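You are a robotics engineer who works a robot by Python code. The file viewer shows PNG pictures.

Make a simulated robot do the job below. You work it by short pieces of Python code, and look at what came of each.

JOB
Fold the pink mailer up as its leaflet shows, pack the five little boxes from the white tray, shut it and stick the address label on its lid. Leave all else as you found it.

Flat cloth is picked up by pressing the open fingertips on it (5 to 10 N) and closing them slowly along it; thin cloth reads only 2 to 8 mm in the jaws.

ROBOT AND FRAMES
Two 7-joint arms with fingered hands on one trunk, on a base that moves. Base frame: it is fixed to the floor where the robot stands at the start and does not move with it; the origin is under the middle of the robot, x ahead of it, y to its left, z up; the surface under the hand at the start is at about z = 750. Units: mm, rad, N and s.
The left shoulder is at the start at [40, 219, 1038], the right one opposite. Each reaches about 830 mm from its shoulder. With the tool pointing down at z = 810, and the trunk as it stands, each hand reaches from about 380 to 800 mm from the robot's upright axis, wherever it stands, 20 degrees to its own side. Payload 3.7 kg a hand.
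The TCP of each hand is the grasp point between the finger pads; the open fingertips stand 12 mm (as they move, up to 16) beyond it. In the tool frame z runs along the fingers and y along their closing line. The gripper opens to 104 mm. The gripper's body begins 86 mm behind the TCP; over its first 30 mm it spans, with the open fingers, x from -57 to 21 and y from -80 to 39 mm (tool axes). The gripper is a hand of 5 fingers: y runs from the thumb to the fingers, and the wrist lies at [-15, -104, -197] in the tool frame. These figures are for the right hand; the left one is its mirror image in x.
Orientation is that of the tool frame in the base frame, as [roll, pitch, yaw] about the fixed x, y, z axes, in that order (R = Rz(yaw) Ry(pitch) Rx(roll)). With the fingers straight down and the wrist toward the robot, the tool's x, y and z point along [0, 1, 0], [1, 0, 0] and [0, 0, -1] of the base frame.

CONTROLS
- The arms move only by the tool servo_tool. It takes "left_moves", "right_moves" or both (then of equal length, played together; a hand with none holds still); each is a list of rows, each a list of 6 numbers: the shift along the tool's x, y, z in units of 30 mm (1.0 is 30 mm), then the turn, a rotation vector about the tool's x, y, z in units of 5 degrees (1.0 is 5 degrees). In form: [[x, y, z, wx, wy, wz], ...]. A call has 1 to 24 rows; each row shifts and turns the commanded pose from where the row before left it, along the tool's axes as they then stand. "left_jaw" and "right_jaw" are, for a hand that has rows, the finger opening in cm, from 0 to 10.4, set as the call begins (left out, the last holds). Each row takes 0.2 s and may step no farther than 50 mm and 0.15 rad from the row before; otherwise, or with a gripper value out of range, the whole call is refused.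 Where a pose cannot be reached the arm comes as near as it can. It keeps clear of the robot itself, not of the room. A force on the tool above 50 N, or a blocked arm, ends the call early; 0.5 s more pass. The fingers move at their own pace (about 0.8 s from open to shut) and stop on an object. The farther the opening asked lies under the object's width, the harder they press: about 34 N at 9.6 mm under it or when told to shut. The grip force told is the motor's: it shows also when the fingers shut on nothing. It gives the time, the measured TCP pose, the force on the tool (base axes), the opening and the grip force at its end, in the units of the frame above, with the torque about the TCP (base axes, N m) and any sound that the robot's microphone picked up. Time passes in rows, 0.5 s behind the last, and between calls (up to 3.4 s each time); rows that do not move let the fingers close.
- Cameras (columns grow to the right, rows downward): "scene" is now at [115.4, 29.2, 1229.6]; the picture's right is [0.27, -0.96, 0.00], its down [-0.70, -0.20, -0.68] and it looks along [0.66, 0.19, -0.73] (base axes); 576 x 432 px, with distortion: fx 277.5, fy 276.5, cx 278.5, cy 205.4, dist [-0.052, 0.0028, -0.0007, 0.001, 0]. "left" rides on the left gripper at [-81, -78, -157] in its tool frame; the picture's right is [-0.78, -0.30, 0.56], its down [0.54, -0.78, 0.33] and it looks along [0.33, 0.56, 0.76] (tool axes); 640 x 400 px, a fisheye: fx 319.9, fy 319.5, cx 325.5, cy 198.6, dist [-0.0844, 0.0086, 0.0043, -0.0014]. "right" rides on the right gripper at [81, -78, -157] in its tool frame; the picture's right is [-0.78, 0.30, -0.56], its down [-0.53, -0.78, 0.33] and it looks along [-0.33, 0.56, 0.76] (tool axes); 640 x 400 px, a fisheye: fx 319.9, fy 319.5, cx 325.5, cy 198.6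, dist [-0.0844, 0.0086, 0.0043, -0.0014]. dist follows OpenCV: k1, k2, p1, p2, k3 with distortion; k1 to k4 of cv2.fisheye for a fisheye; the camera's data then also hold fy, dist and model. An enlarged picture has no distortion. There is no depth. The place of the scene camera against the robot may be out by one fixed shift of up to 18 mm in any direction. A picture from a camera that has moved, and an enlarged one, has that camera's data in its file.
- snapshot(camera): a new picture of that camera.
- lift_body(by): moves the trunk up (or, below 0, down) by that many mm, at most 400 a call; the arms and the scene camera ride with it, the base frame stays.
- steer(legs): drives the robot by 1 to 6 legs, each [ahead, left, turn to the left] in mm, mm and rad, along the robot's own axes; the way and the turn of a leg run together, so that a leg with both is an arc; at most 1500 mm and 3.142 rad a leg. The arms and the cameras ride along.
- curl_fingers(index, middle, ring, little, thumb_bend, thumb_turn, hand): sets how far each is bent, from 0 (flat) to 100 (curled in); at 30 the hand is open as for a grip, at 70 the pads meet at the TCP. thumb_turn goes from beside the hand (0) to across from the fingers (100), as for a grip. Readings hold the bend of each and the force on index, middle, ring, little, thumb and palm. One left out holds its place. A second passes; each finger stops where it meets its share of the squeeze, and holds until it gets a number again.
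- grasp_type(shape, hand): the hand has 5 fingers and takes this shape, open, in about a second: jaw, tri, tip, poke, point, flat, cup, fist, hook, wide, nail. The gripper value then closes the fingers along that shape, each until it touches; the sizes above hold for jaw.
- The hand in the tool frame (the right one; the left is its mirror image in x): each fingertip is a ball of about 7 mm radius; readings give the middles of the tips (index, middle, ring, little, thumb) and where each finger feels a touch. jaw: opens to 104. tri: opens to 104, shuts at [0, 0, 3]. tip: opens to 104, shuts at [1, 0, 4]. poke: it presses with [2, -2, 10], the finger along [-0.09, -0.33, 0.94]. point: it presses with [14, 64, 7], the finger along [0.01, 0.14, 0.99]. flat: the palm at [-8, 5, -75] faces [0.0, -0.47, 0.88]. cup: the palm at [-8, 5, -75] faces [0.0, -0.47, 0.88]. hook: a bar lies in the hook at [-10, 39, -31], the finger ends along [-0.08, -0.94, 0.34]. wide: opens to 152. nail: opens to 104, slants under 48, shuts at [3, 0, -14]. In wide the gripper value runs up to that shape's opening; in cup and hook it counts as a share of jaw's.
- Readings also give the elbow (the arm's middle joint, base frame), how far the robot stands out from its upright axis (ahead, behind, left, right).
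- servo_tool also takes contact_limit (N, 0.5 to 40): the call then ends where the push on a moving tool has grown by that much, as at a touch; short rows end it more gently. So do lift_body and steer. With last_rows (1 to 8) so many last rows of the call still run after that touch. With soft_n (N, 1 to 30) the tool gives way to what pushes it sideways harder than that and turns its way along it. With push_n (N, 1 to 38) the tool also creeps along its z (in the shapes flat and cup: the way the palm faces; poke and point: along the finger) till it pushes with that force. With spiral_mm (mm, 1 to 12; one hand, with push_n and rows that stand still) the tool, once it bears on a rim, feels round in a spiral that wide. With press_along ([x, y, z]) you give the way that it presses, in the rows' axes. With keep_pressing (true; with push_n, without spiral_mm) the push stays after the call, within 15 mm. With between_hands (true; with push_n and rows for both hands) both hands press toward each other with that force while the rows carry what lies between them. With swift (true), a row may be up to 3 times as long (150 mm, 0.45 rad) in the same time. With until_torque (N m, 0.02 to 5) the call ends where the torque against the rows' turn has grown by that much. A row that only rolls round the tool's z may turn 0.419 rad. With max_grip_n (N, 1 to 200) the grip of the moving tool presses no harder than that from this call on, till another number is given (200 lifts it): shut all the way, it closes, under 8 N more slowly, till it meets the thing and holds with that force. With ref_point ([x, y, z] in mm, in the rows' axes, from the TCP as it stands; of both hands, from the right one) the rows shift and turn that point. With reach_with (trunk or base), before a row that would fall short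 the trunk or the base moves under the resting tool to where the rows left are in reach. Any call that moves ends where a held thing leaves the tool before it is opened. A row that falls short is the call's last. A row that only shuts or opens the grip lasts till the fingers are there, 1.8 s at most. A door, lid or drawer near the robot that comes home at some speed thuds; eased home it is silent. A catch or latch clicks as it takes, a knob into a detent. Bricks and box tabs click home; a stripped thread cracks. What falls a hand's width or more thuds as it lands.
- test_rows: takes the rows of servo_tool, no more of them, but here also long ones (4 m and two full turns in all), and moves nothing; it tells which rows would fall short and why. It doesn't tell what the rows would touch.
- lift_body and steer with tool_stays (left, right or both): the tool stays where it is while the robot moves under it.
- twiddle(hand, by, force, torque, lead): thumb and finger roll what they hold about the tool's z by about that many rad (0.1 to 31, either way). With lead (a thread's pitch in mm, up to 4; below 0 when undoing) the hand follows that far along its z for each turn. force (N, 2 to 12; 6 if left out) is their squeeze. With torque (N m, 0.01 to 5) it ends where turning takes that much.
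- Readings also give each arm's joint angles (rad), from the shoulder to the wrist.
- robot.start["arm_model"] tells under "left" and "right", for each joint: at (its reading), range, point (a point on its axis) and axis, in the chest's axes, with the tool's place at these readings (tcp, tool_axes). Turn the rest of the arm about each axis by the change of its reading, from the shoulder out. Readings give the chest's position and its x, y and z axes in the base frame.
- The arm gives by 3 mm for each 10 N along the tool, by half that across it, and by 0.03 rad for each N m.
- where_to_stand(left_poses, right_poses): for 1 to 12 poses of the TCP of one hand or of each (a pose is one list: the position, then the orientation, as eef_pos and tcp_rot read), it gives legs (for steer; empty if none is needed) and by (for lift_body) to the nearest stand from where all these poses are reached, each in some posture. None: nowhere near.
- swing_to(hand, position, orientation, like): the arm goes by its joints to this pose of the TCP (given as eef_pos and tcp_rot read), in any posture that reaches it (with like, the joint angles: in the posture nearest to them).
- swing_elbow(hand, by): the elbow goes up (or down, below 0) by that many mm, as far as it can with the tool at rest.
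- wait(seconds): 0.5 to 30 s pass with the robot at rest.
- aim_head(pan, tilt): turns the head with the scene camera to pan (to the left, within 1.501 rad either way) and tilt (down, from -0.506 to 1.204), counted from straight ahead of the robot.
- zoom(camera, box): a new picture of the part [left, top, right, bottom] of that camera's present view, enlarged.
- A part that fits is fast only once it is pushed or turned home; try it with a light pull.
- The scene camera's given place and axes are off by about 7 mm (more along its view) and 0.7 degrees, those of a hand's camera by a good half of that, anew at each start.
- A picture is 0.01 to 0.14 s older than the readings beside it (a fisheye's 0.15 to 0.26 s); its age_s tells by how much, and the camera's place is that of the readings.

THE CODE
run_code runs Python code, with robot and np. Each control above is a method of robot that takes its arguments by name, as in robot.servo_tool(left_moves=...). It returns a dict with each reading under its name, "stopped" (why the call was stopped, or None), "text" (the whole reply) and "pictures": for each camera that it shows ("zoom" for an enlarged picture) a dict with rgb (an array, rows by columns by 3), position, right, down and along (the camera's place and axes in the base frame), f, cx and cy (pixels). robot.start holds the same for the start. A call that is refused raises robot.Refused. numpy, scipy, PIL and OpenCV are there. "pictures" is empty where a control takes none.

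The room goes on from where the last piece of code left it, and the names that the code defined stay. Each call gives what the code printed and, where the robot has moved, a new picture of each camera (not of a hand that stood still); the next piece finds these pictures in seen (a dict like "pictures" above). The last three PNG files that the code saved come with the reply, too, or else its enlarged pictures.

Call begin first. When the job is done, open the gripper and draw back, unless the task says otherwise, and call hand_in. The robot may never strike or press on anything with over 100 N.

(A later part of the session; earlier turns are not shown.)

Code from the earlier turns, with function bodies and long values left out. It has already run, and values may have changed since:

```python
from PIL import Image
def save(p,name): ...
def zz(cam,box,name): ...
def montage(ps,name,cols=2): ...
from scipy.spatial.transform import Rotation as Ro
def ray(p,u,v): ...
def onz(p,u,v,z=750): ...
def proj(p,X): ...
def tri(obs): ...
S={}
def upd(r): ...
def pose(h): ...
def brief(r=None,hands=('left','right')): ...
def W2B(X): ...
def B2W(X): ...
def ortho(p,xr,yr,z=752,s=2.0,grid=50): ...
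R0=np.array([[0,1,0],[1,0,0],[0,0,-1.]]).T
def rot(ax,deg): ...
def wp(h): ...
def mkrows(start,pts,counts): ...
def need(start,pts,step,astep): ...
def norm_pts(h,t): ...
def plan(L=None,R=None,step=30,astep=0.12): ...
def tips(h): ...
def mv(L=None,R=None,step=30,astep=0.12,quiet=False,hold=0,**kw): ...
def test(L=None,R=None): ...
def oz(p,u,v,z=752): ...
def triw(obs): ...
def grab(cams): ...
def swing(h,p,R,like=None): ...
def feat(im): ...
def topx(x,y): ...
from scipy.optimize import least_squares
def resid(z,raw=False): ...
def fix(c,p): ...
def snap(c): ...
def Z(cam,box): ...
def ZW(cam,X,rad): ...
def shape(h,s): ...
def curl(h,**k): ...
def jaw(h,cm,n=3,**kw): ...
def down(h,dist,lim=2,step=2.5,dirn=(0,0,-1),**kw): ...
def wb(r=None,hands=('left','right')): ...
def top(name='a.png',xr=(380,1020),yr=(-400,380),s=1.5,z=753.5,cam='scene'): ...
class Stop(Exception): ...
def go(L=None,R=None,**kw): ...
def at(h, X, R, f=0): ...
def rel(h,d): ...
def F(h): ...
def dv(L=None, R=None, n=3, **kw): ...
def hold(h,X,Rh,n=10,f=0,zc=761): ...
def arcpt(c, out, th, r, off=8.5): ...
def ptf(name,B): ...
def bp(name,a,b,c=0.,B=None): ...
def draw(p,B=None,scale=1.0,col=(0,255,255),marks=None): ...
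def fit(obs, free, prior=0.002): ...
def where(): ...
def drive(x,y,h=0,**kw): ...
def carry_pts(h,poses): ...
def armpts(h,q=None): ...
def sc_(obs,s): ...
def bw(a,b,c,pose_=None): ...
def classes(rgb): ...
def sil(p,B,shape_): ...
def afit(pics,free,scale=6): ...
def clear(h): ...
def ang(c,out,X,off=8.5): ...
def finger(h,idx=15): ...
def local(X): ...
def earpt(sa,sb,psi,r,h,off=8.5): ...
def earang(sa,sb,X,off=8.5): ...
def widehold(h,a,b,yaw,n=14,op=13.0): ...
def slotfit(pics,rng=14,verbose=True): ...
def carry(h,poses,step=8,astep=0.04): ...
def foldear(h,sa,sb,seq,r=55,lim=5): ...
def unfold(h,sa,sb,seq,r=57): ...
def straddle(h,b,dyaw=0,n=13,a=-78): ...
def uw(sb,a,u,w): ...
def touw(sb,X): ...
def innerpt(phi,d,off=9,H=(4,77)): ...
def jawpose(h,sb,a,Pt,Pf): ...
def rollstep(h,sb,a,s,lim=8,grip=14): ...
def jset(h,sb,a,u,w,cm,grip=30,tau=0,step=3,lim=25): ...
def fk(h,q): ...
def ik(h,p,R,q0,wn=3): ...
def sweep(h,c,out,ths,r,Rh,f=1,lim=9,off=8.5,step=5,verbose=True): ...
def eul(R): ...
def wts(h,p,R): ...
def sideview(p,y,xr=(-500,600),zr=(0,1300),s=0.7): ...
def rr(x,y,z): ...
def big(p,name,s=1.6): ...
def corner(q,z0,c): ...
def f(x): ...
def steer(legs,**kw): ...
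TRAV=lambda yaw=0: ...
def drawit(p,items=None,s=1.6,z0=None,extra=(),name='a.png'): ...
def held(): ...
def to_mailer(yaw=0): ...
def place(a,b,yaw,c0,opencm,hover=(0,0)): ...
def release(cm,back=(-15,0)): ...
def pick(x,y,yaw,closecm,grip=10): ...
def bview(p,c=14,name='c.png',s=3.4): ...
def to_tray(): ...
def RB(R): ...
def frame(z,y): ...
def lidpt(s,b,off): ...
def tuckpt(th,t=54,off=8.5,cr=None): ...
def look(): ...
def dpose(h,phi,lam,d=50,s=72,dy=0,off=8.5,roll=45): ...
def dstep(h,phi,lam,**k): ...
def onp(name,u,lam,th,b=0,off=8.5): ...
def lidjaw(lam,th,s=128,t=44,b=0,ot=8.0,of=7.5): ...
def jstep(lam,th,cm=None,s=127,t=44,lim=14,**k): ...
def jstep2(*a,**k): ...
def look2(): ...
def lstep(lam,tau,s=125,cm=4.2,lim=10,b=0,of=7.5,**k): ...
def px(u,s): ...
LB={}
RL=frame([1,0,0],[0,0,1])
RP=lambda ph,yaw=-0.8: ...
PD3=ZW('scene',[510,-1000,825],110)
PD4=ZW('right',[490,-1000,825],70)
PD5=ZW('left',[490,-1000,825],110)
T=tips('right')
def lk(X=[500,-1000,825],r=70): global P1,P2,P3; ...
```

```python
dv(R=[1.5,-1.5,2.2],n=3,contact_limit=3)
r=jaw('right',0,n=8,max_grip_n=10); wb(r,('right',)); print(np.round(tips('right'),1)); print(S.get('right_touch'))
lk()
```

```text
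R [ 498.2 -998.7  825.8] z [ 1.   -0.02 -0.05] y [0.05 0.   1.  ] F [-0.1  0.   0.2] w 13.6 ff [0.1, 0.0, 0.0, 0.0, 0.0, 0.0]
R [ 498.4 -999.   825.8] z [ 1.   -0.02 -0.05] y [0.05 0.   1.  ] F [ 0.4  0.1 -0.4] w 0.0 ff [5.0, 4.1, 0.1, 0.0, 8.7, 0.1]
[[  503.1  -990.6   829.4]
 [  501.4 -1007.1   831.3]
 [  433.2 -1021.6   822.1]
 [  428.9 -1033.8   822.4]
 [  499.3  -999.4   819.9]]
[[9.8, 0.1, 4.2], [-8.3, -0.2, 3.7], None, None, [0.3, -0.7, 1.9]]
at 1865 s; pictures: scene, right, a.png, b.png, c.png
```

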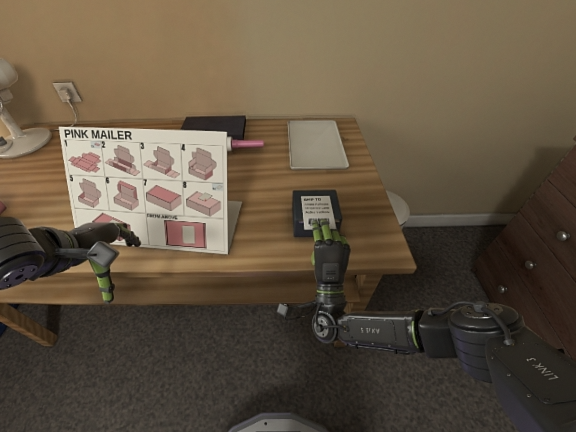

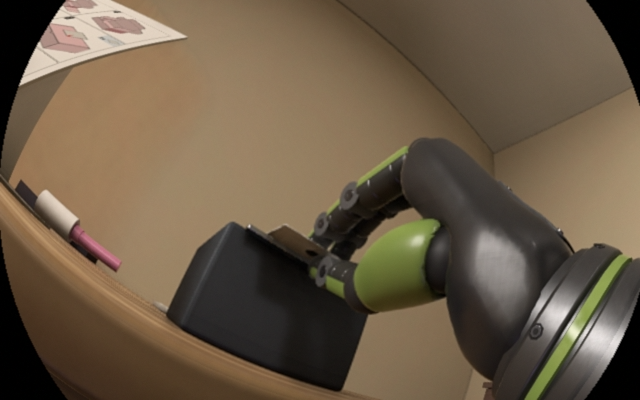

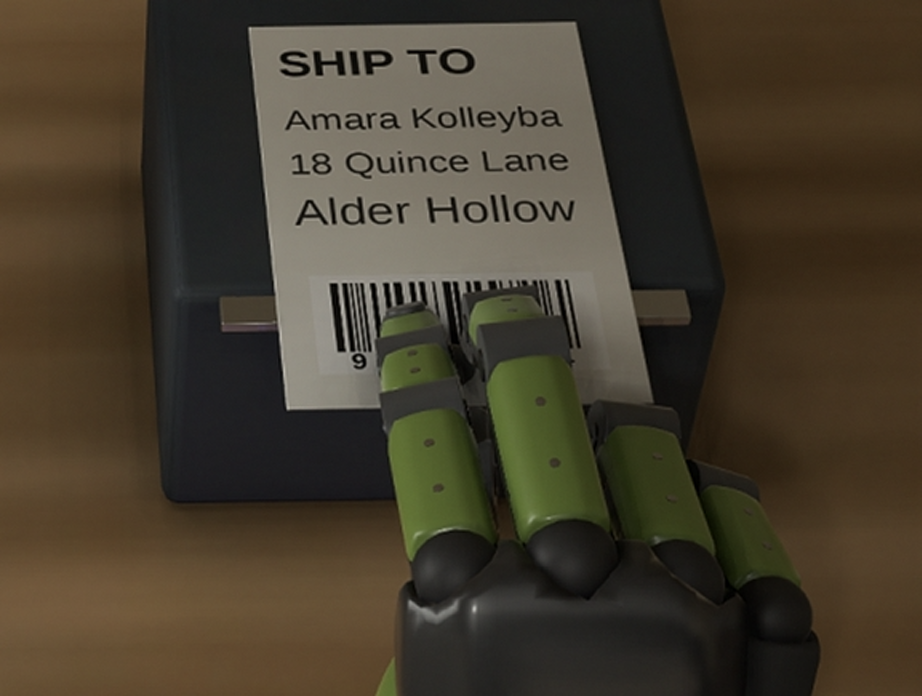

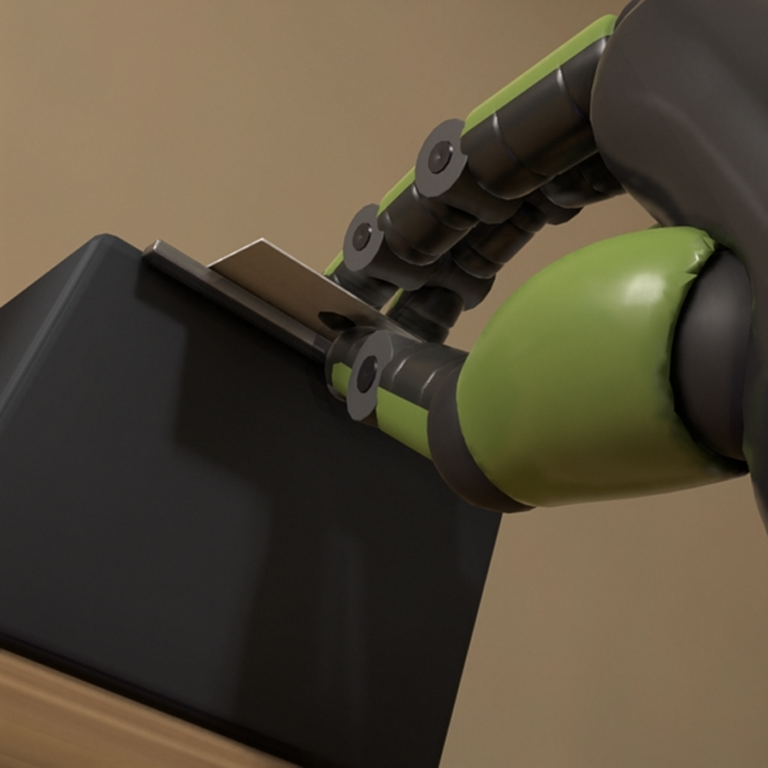

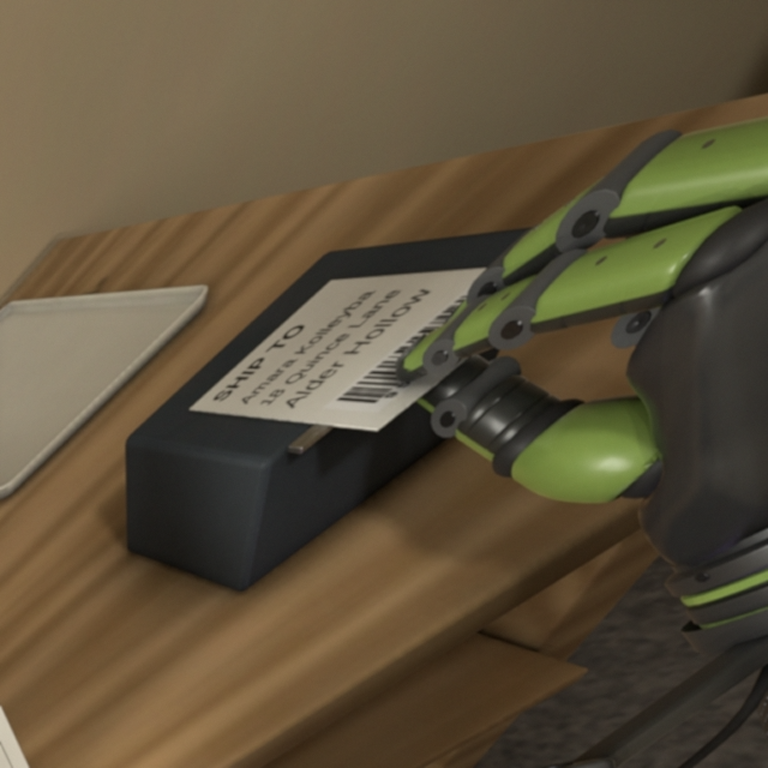

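```python
for i in range(3):
    r=dv(R=[-3,0,0.3],n=3,contact_limit=8)
    if r['stopped']: break
print(S.get('right_touch'),r.get('heard'))
lk()
```

```text
R [ 497.7 -999.1  825.9] z [ 1.   -0.02 -0.05] y [0.05 0.   1.  ] F [4.2 0.3 0. ] w 0.0 ff [4.5, 3.6, 0.0, 0.0, 7.9, 0.0]
R [ 494.  -998.6  827.4] z [ 1.   -0.02 -0.05] y [0.05 0.   1.  ] F [ 0.1 -0.3  0.2] w 0.0 ff [5.0, 3.9, 0.1, 0.1, 8.7, 0.2]
R [ 489.1 -998.8  827.3] z [ 1.   -0.02 -0.05] y [0.05 0.   1.  ] F [0.4 0.5 0.2] w 0.0 ff [5.0, 3.9, 0.0, 0.1, 8.6, 0.0]
[[9.5, -1.1, 3.6], [-9.6, -1.5, 4.3], None, None, [1.4, -1.5, 1.9]] None
at 1871 s; pictures: scene, right, a.png, b.png, c.png
```

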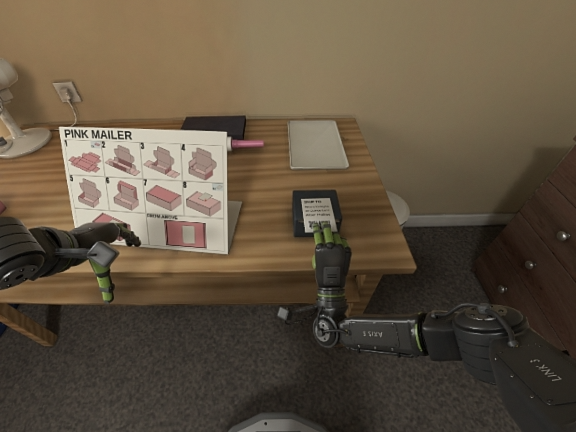

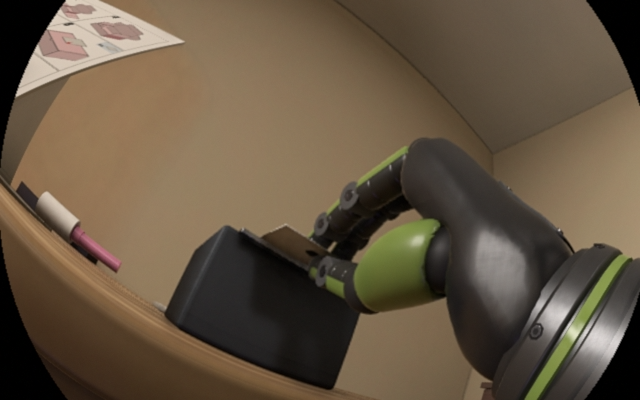

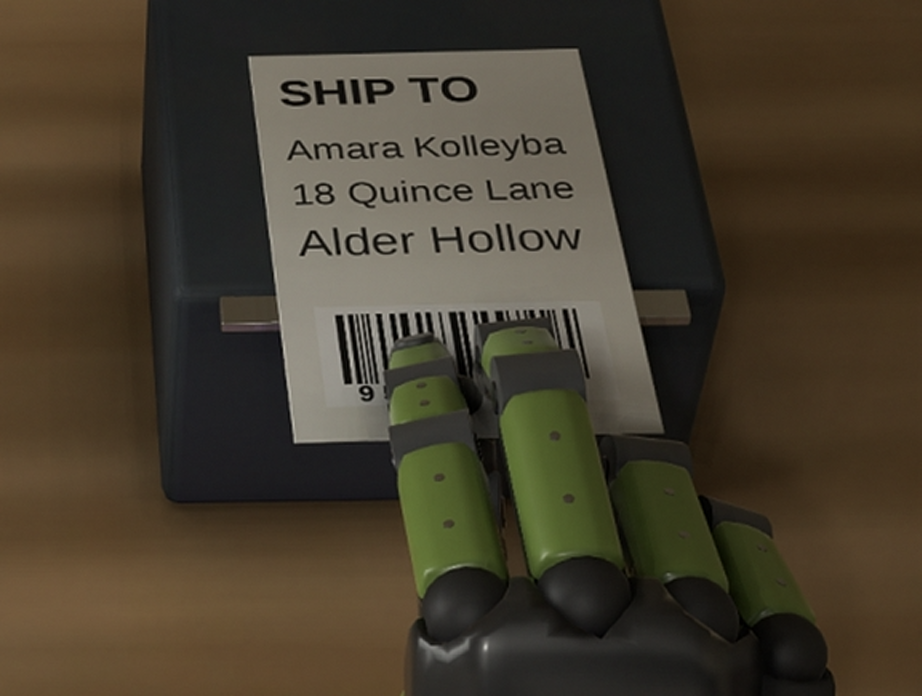

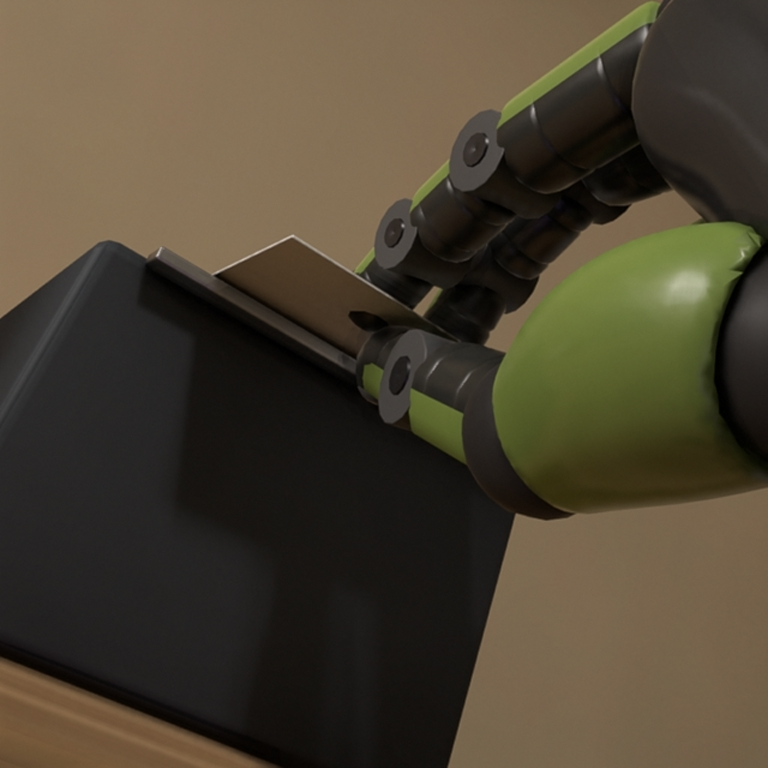

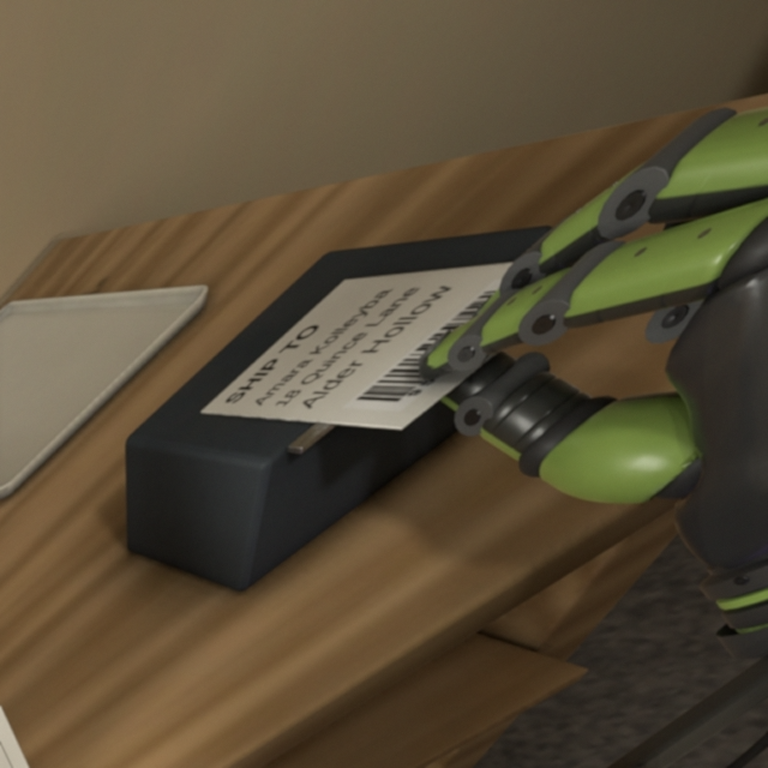

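```python
r=dv(R=[-15,0,12],n=6,contact_limit=5)
r=dv(R=[-5,0,20],n=6,contact_limit=5)
print(S.get('right_touch'),r.get('heard'))
lk([515,-1000,850],90)
```

```text
R [ 474.9 -999.2  837.9] z [ 1.   -0.02 -0.05] y [0.05 0.   1.  ] F [ 0.1  0.7 -0.5] w 0.0 ff [4.7, 3.7, 0.1, 0.0, 8.4, 0.0]
R [ 469.6 -998.8  858. ] z [ 1.   -0.03 -0.05] y [0.05 0.   1.  ] F [-0.4  0.6  0.4] w 0.0 ff [4.7, 3.6, 0.1, 0.0, 8.3, 0.0]
[[9.6, -0.3, 4.6], [-8.8, 0.5, 2.4], None, None, [0.7, -0.1, 2.4]] None
at 1878 s; pictures: scene, right, a.png, b.png, c.png
```

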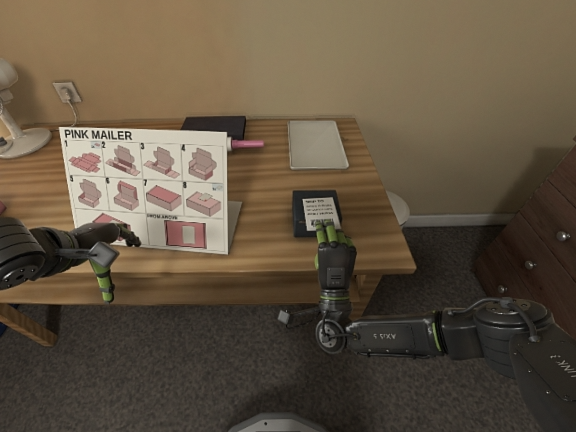

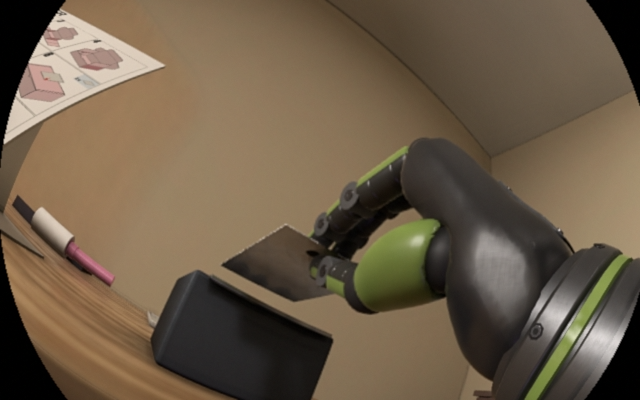

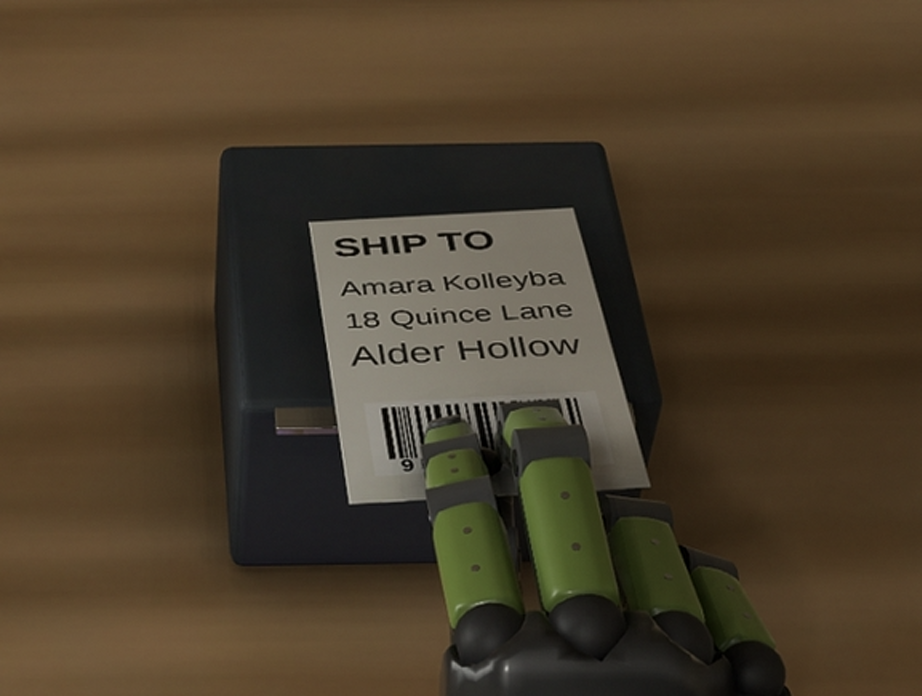

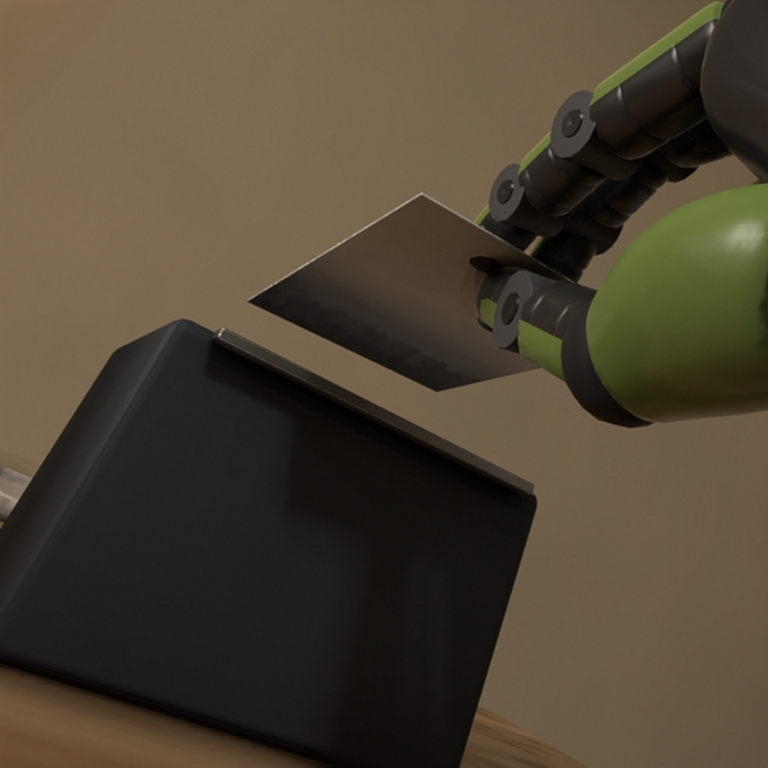

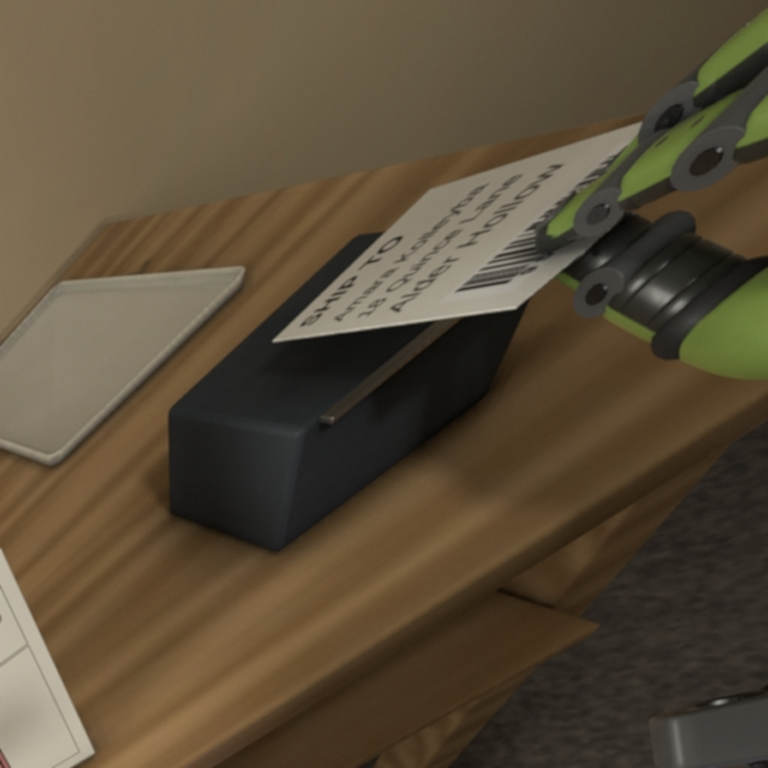

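```python
LC=np.array([[-58.3,38.2,0],[-58.3,-38.2,0],[58.3,-38.2,0],[58.3,38.2,0]])  # FL FR BR BL
def labfit(obs,x0):
    rs=[ray(o[0],o[2],o[3]) for o in obs]
    def f(x):
        P=W2B(LC@Ro.from_euler('xyz',x[3:],degrees=True).as_matrix().T+x[:3])
        return np.concatenate([np.cross(P[o[1]]-r[0],r[1]) for o,r in zip(obs,rs)])
    s=least_squares(f,x0); print('label',np.round(s.x,1),'res',np.round(np.linalg.norm(s.fun.reshape(-1,3),axis=1),1))
    return s.x
def labP(x): return LC@Ro.from_euler('xyz',x[3:],degrees=True).as_matrix().T+x[:3]
obs=[(P1,0,*px((349,504),1.6)),(P1,1,*px((650,486),1.6)),(P1,2,*px((573,208),1.6)),(P1,3,*px((308,222),1.6)),(P2,0,*px((421,193),1.2)),(P2,3,*px((248,300),1.2)),(P2,2,*px((437,391),1.2)),(P3,0,*px((517,310),1.2)),(P3,3,*px((272,342),1.2)),(P3,2,*px((430,189),1.2))]
LX=labfit(obs,[515,-1000,850,0,10,0])
p,R=wp('right'); LT=(labP(LX)-p)@R; print(np.round(LT,1))
Za=Z('right',[200,190,360,330]); upd(robot.wait(seconds=8)); Zb=Z('right',[200,190,360,330])
Image.fromarray(np.hstack([Za['rgb'],Zb['rgb']])).save('a.png'); held()
```

```text
label [  514.3 -1000.3   852.2    -2.7     6.4    -0.4] res [1.1 1.1 0.5 0.5 0.5 1.9 0.6 1.6 1.4 1.7]
[[ 36.7  -1.6 -14.1]
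 [-39.6   1.8 -12.3]
 [-37.3  -5.5 104. ]
 [ 39.   -9.  102.3]]
held 0.0 [5.4, 3.6, 0.0, 0.0, 9.1, 0.1]
at 1889 s; pictures: scene, a.png
```

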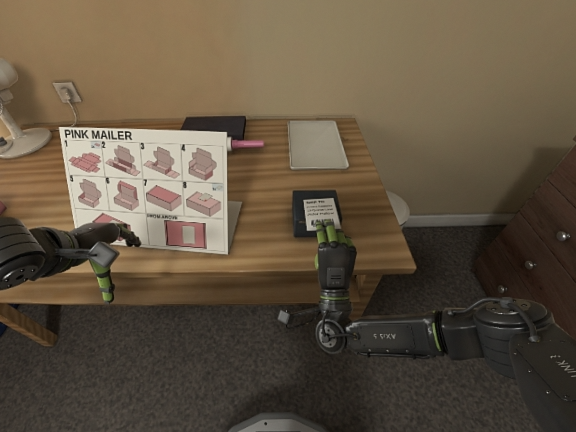

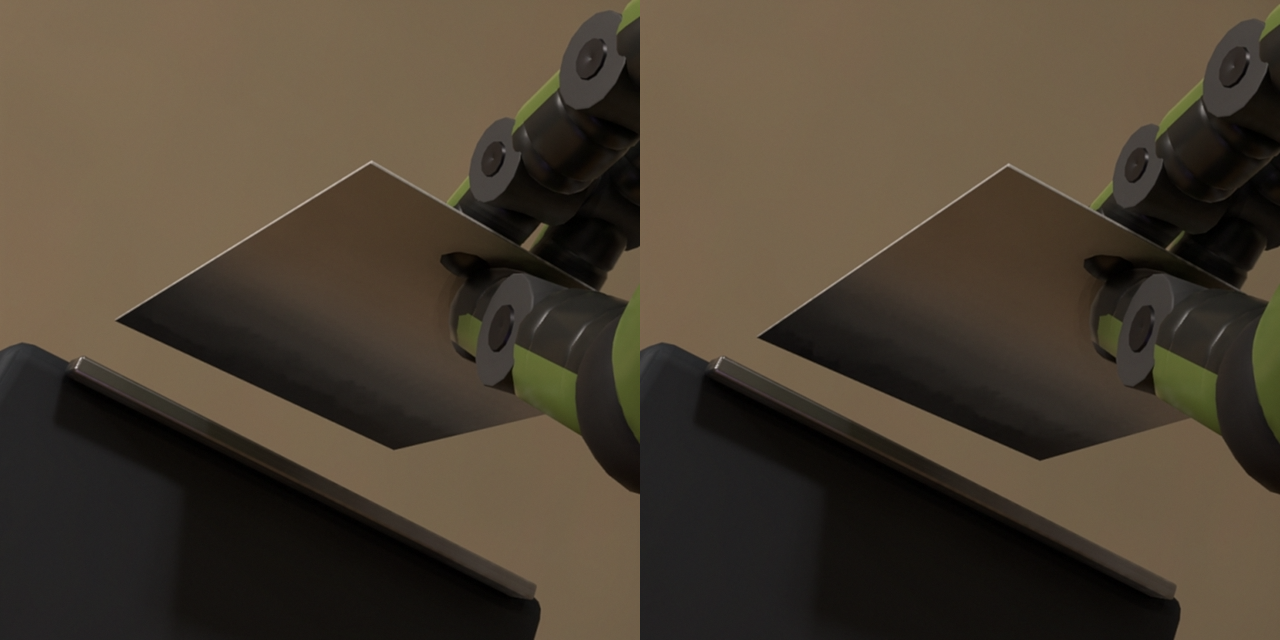

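```python
r=dv(R=[0,0,20],n=6)
ims=[]
for i in range(3):
    ims.append(Z('right',[200,190,360,330])['rgb'])
    if i<2: upd(robot.wait(seconds=10)); held(); print(S['right_fingertips'],S['right_touch'])
Image.fromarray(np.hstack(ims)).save('a.png')
```

```text
R [  468.2 -1000.1   879.4] z [ 1.   -0.02 -0.05] y [0.05 0.   1.  ] F [-0.3  0.9 -0.8] w 0.0 ff [5.2, 3.7, 0.0, 0.0, 9.0, 0.0]
held 0.0 [5.4, 3.7, 0.0, 0.1, 9.0, 0.0]
[[7.3, 4.2, 4.2], [-9.0, 5.2, 2.7], [-24.5, -4.3, -65.8], [-37.3, -5.8, -70.4], [0.4, -5.4, 2.0]] [[7.6, -0.8, 3.9], [-8.9, -0.2, 3.3], None, None, [1.0, -1.3, 3.1]]
held 0.0 [5.2, 3.6, 0.0, 0.0, 8.9, 0.0]
[[9.3, 2.7, 3.9], [-8.9, 5.8, 4.2], [-24.5, -4.3, -65.8], [-37.3, -5.8, -70.4], [-0.1, -5.8, 2.9]] [[9.4, -0.4, 2.7], [-10.0, 0.8, 3.4], None, None, [1.5, -0.6, 3.6]]
at 1913 s; pictures: scene, right, a.png
```

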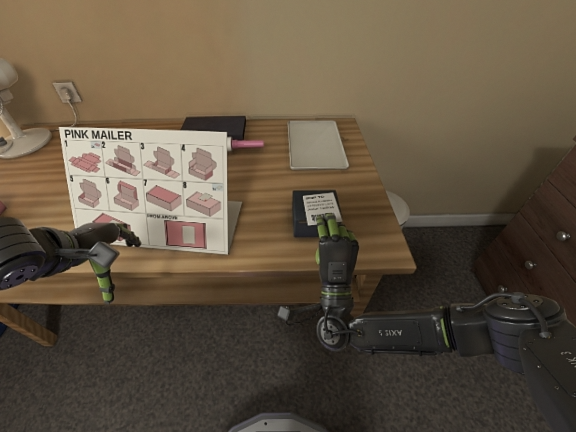

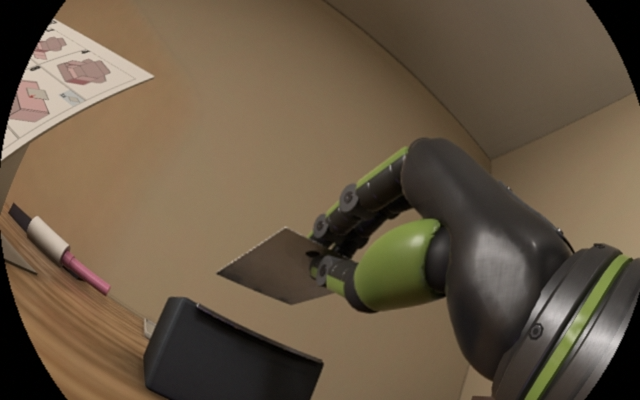

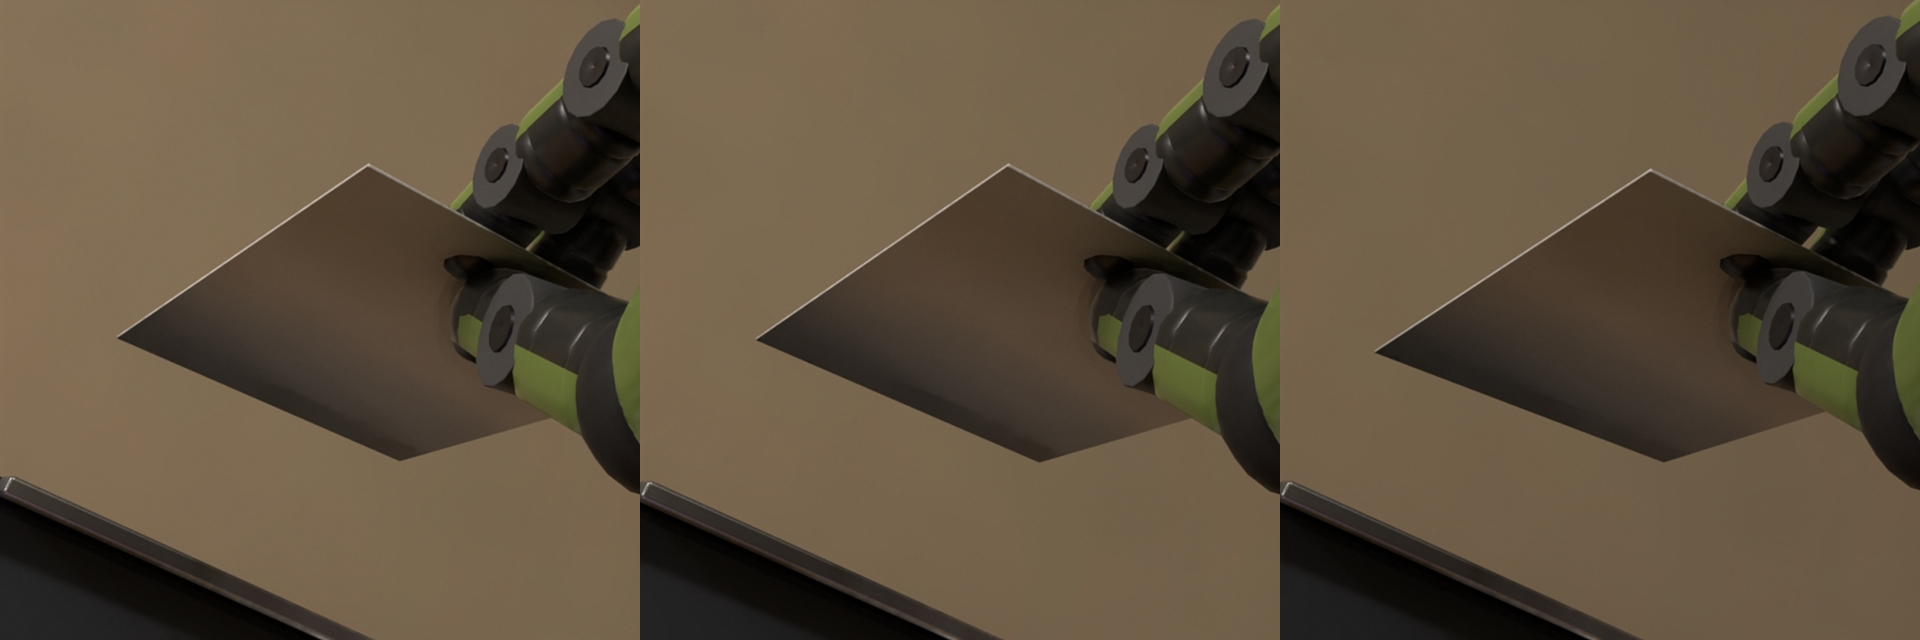

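```python
go(R=(np.array([385,-1010,905.]),RP(12)),step=12,astep=0.05); held()
print(S['stands out'])
drive(-60,-400,0); held()
a=snap('right')['rgb']
drive(-60,150,0); held(); print(S['stands out'],clear('left'))
Image.fromarray(np.hstack([a,snap('right')['rgb']])).save('a.png'); wb()
```

```text
held 0.1 [4.6, 3.8, 0.0, 0.0, 8.4, 0.0]
[476.0, 350.0, 577.0, 472.0]
robot [ -61.237 -398.073   -0.012] [476.0, 350.0, 578.0, 471.0]
held 0.0 [4.4, 4.1, 0.0, 0.0, 8.3, 0.1]
robot [-64.971 153.627  -0.002] [476.0, 349.0, 575.0, 474.0]
held 0.0 [4.4, 4.0, 0.0, 0.1, 8.4, 0.0]
[476.0, 349.0, 575.0, 474.0] {'leaf': 772, 'fan': 531, 'sill': 125, 'elbow': [40.0, 650.0, 1014.0]}
L [340.4 434.5 901.8] z [ 0.  0. -1.] y [ 1.   -0.02  0.  ] F [ 0.1 -0.7 -0.2] w 96.8 ff [0.0, 0.0, 0.0, 0.0, 0.1, 0.1]
R [384.5  30.8 904.8] z [ 0.98 -0.   -0.21] y [ 0.21 -0.    0.98] F [ 0.1 -0.8 -0.1] w 0.0 ff [4.4, 4.0, 0.0, 0.1, 8.4, 0.0]
at 1924 s; pictures: scene, right, left, a.png
```

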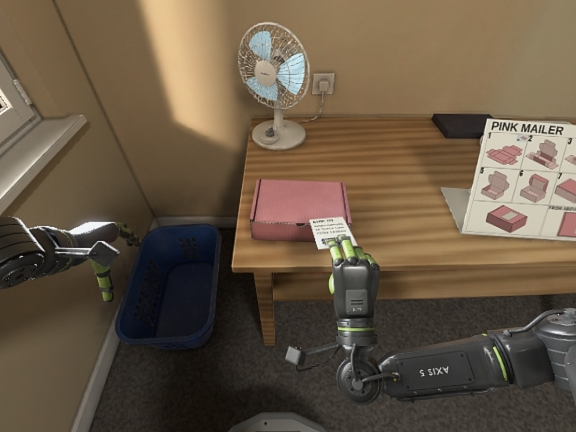

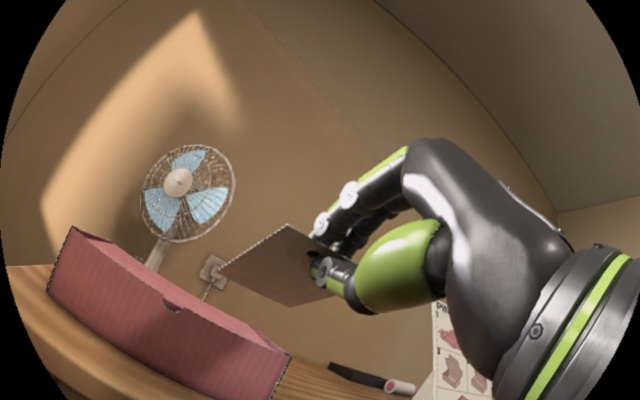

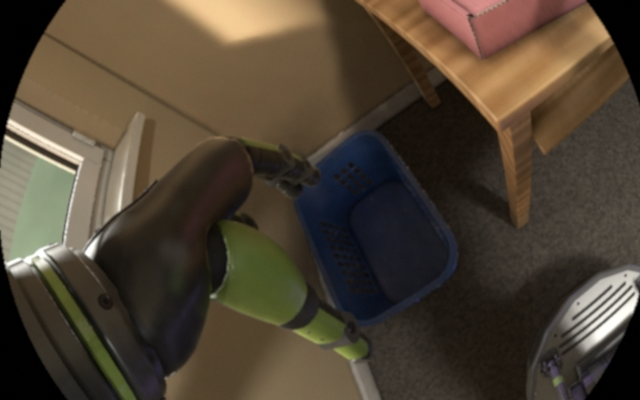

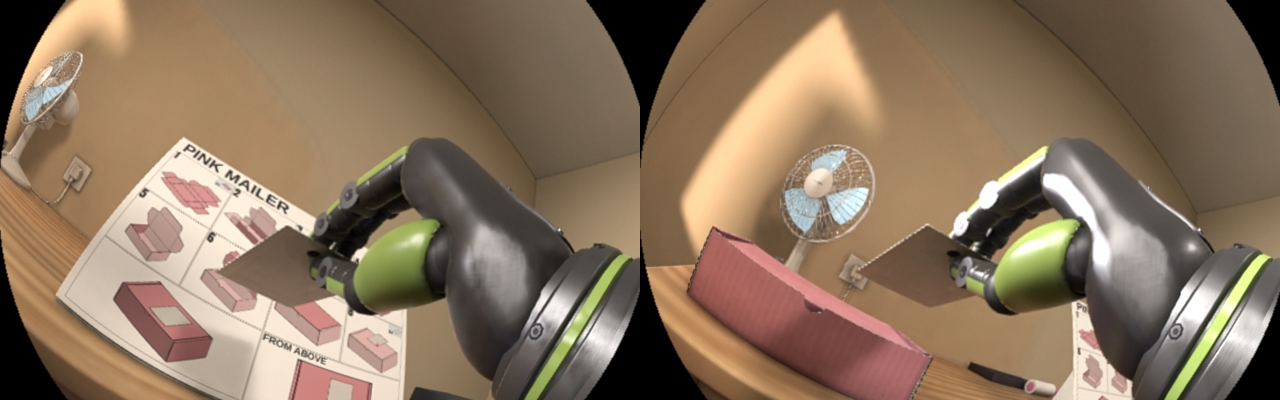

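```python
go(R=(np.array([375,30,925.]),RP(15,-3)),step=10,astep=0.05)
shape('left','poke'); print(S['left_fingertips'])
drive(55,150,0); held()
RK=lambda yaw=-75,tilt=0: RB(rot('z',yaw)@R0@rot('x',tilt))
go(L=(np.array([560,300,930.]),RK(-40)),step=25,astep=0.12)
go(L=(bw(50,90,150),RK(-75)),step=20,astep=0.1); print(clear('left'))
wb()
P1=ZW('scene',bw(0,0,75),170); big(P1,'a.png',2); P3=snap('left'); big(P3,'c.png',2); P2=snap('right'); big(P2,'b.png',2)
```

```text
[[-3.2, -4.8, 1.4], [8.5, -4.2, -40.7], [24.7, -6.8, -52.2], [37.3, -8.0, -57.1], [-14.3, 3.1, -36.4]]
robot [ 60.981 151.33   -0.005] [452.0, 348.0, 576.0, 474.0]
held 0.0 [5.0, 3.9, 0.0, 0.0, 8.7, 0.1]
{'leaf': 508, 'fan': 144, 'sill': 367, 'elbow': [391.0, 408.0, 1033.0]}
L [647.  167.5 900.9] z [-0.    0.01 -1.  ] y [ 0.18 -0.98 -0.01] F [-0.3  0.3  0.5] w 0.0 ff [0.1, 0.1, 0.0, 0.0, 0.0, 0.0]
R [495.1  25.8 923.9] z [ 0.97 -0.05 -0.26] y [ 0.26 -0.01  0.97] F [ 0.2 -0.   0.4] w 0.0 ff [4.3, 4.5, 0.0, 0.0, 9.0, 0.0]
at 1935 s; pictures: scene, right, left, a.png, c.png, b.png
```

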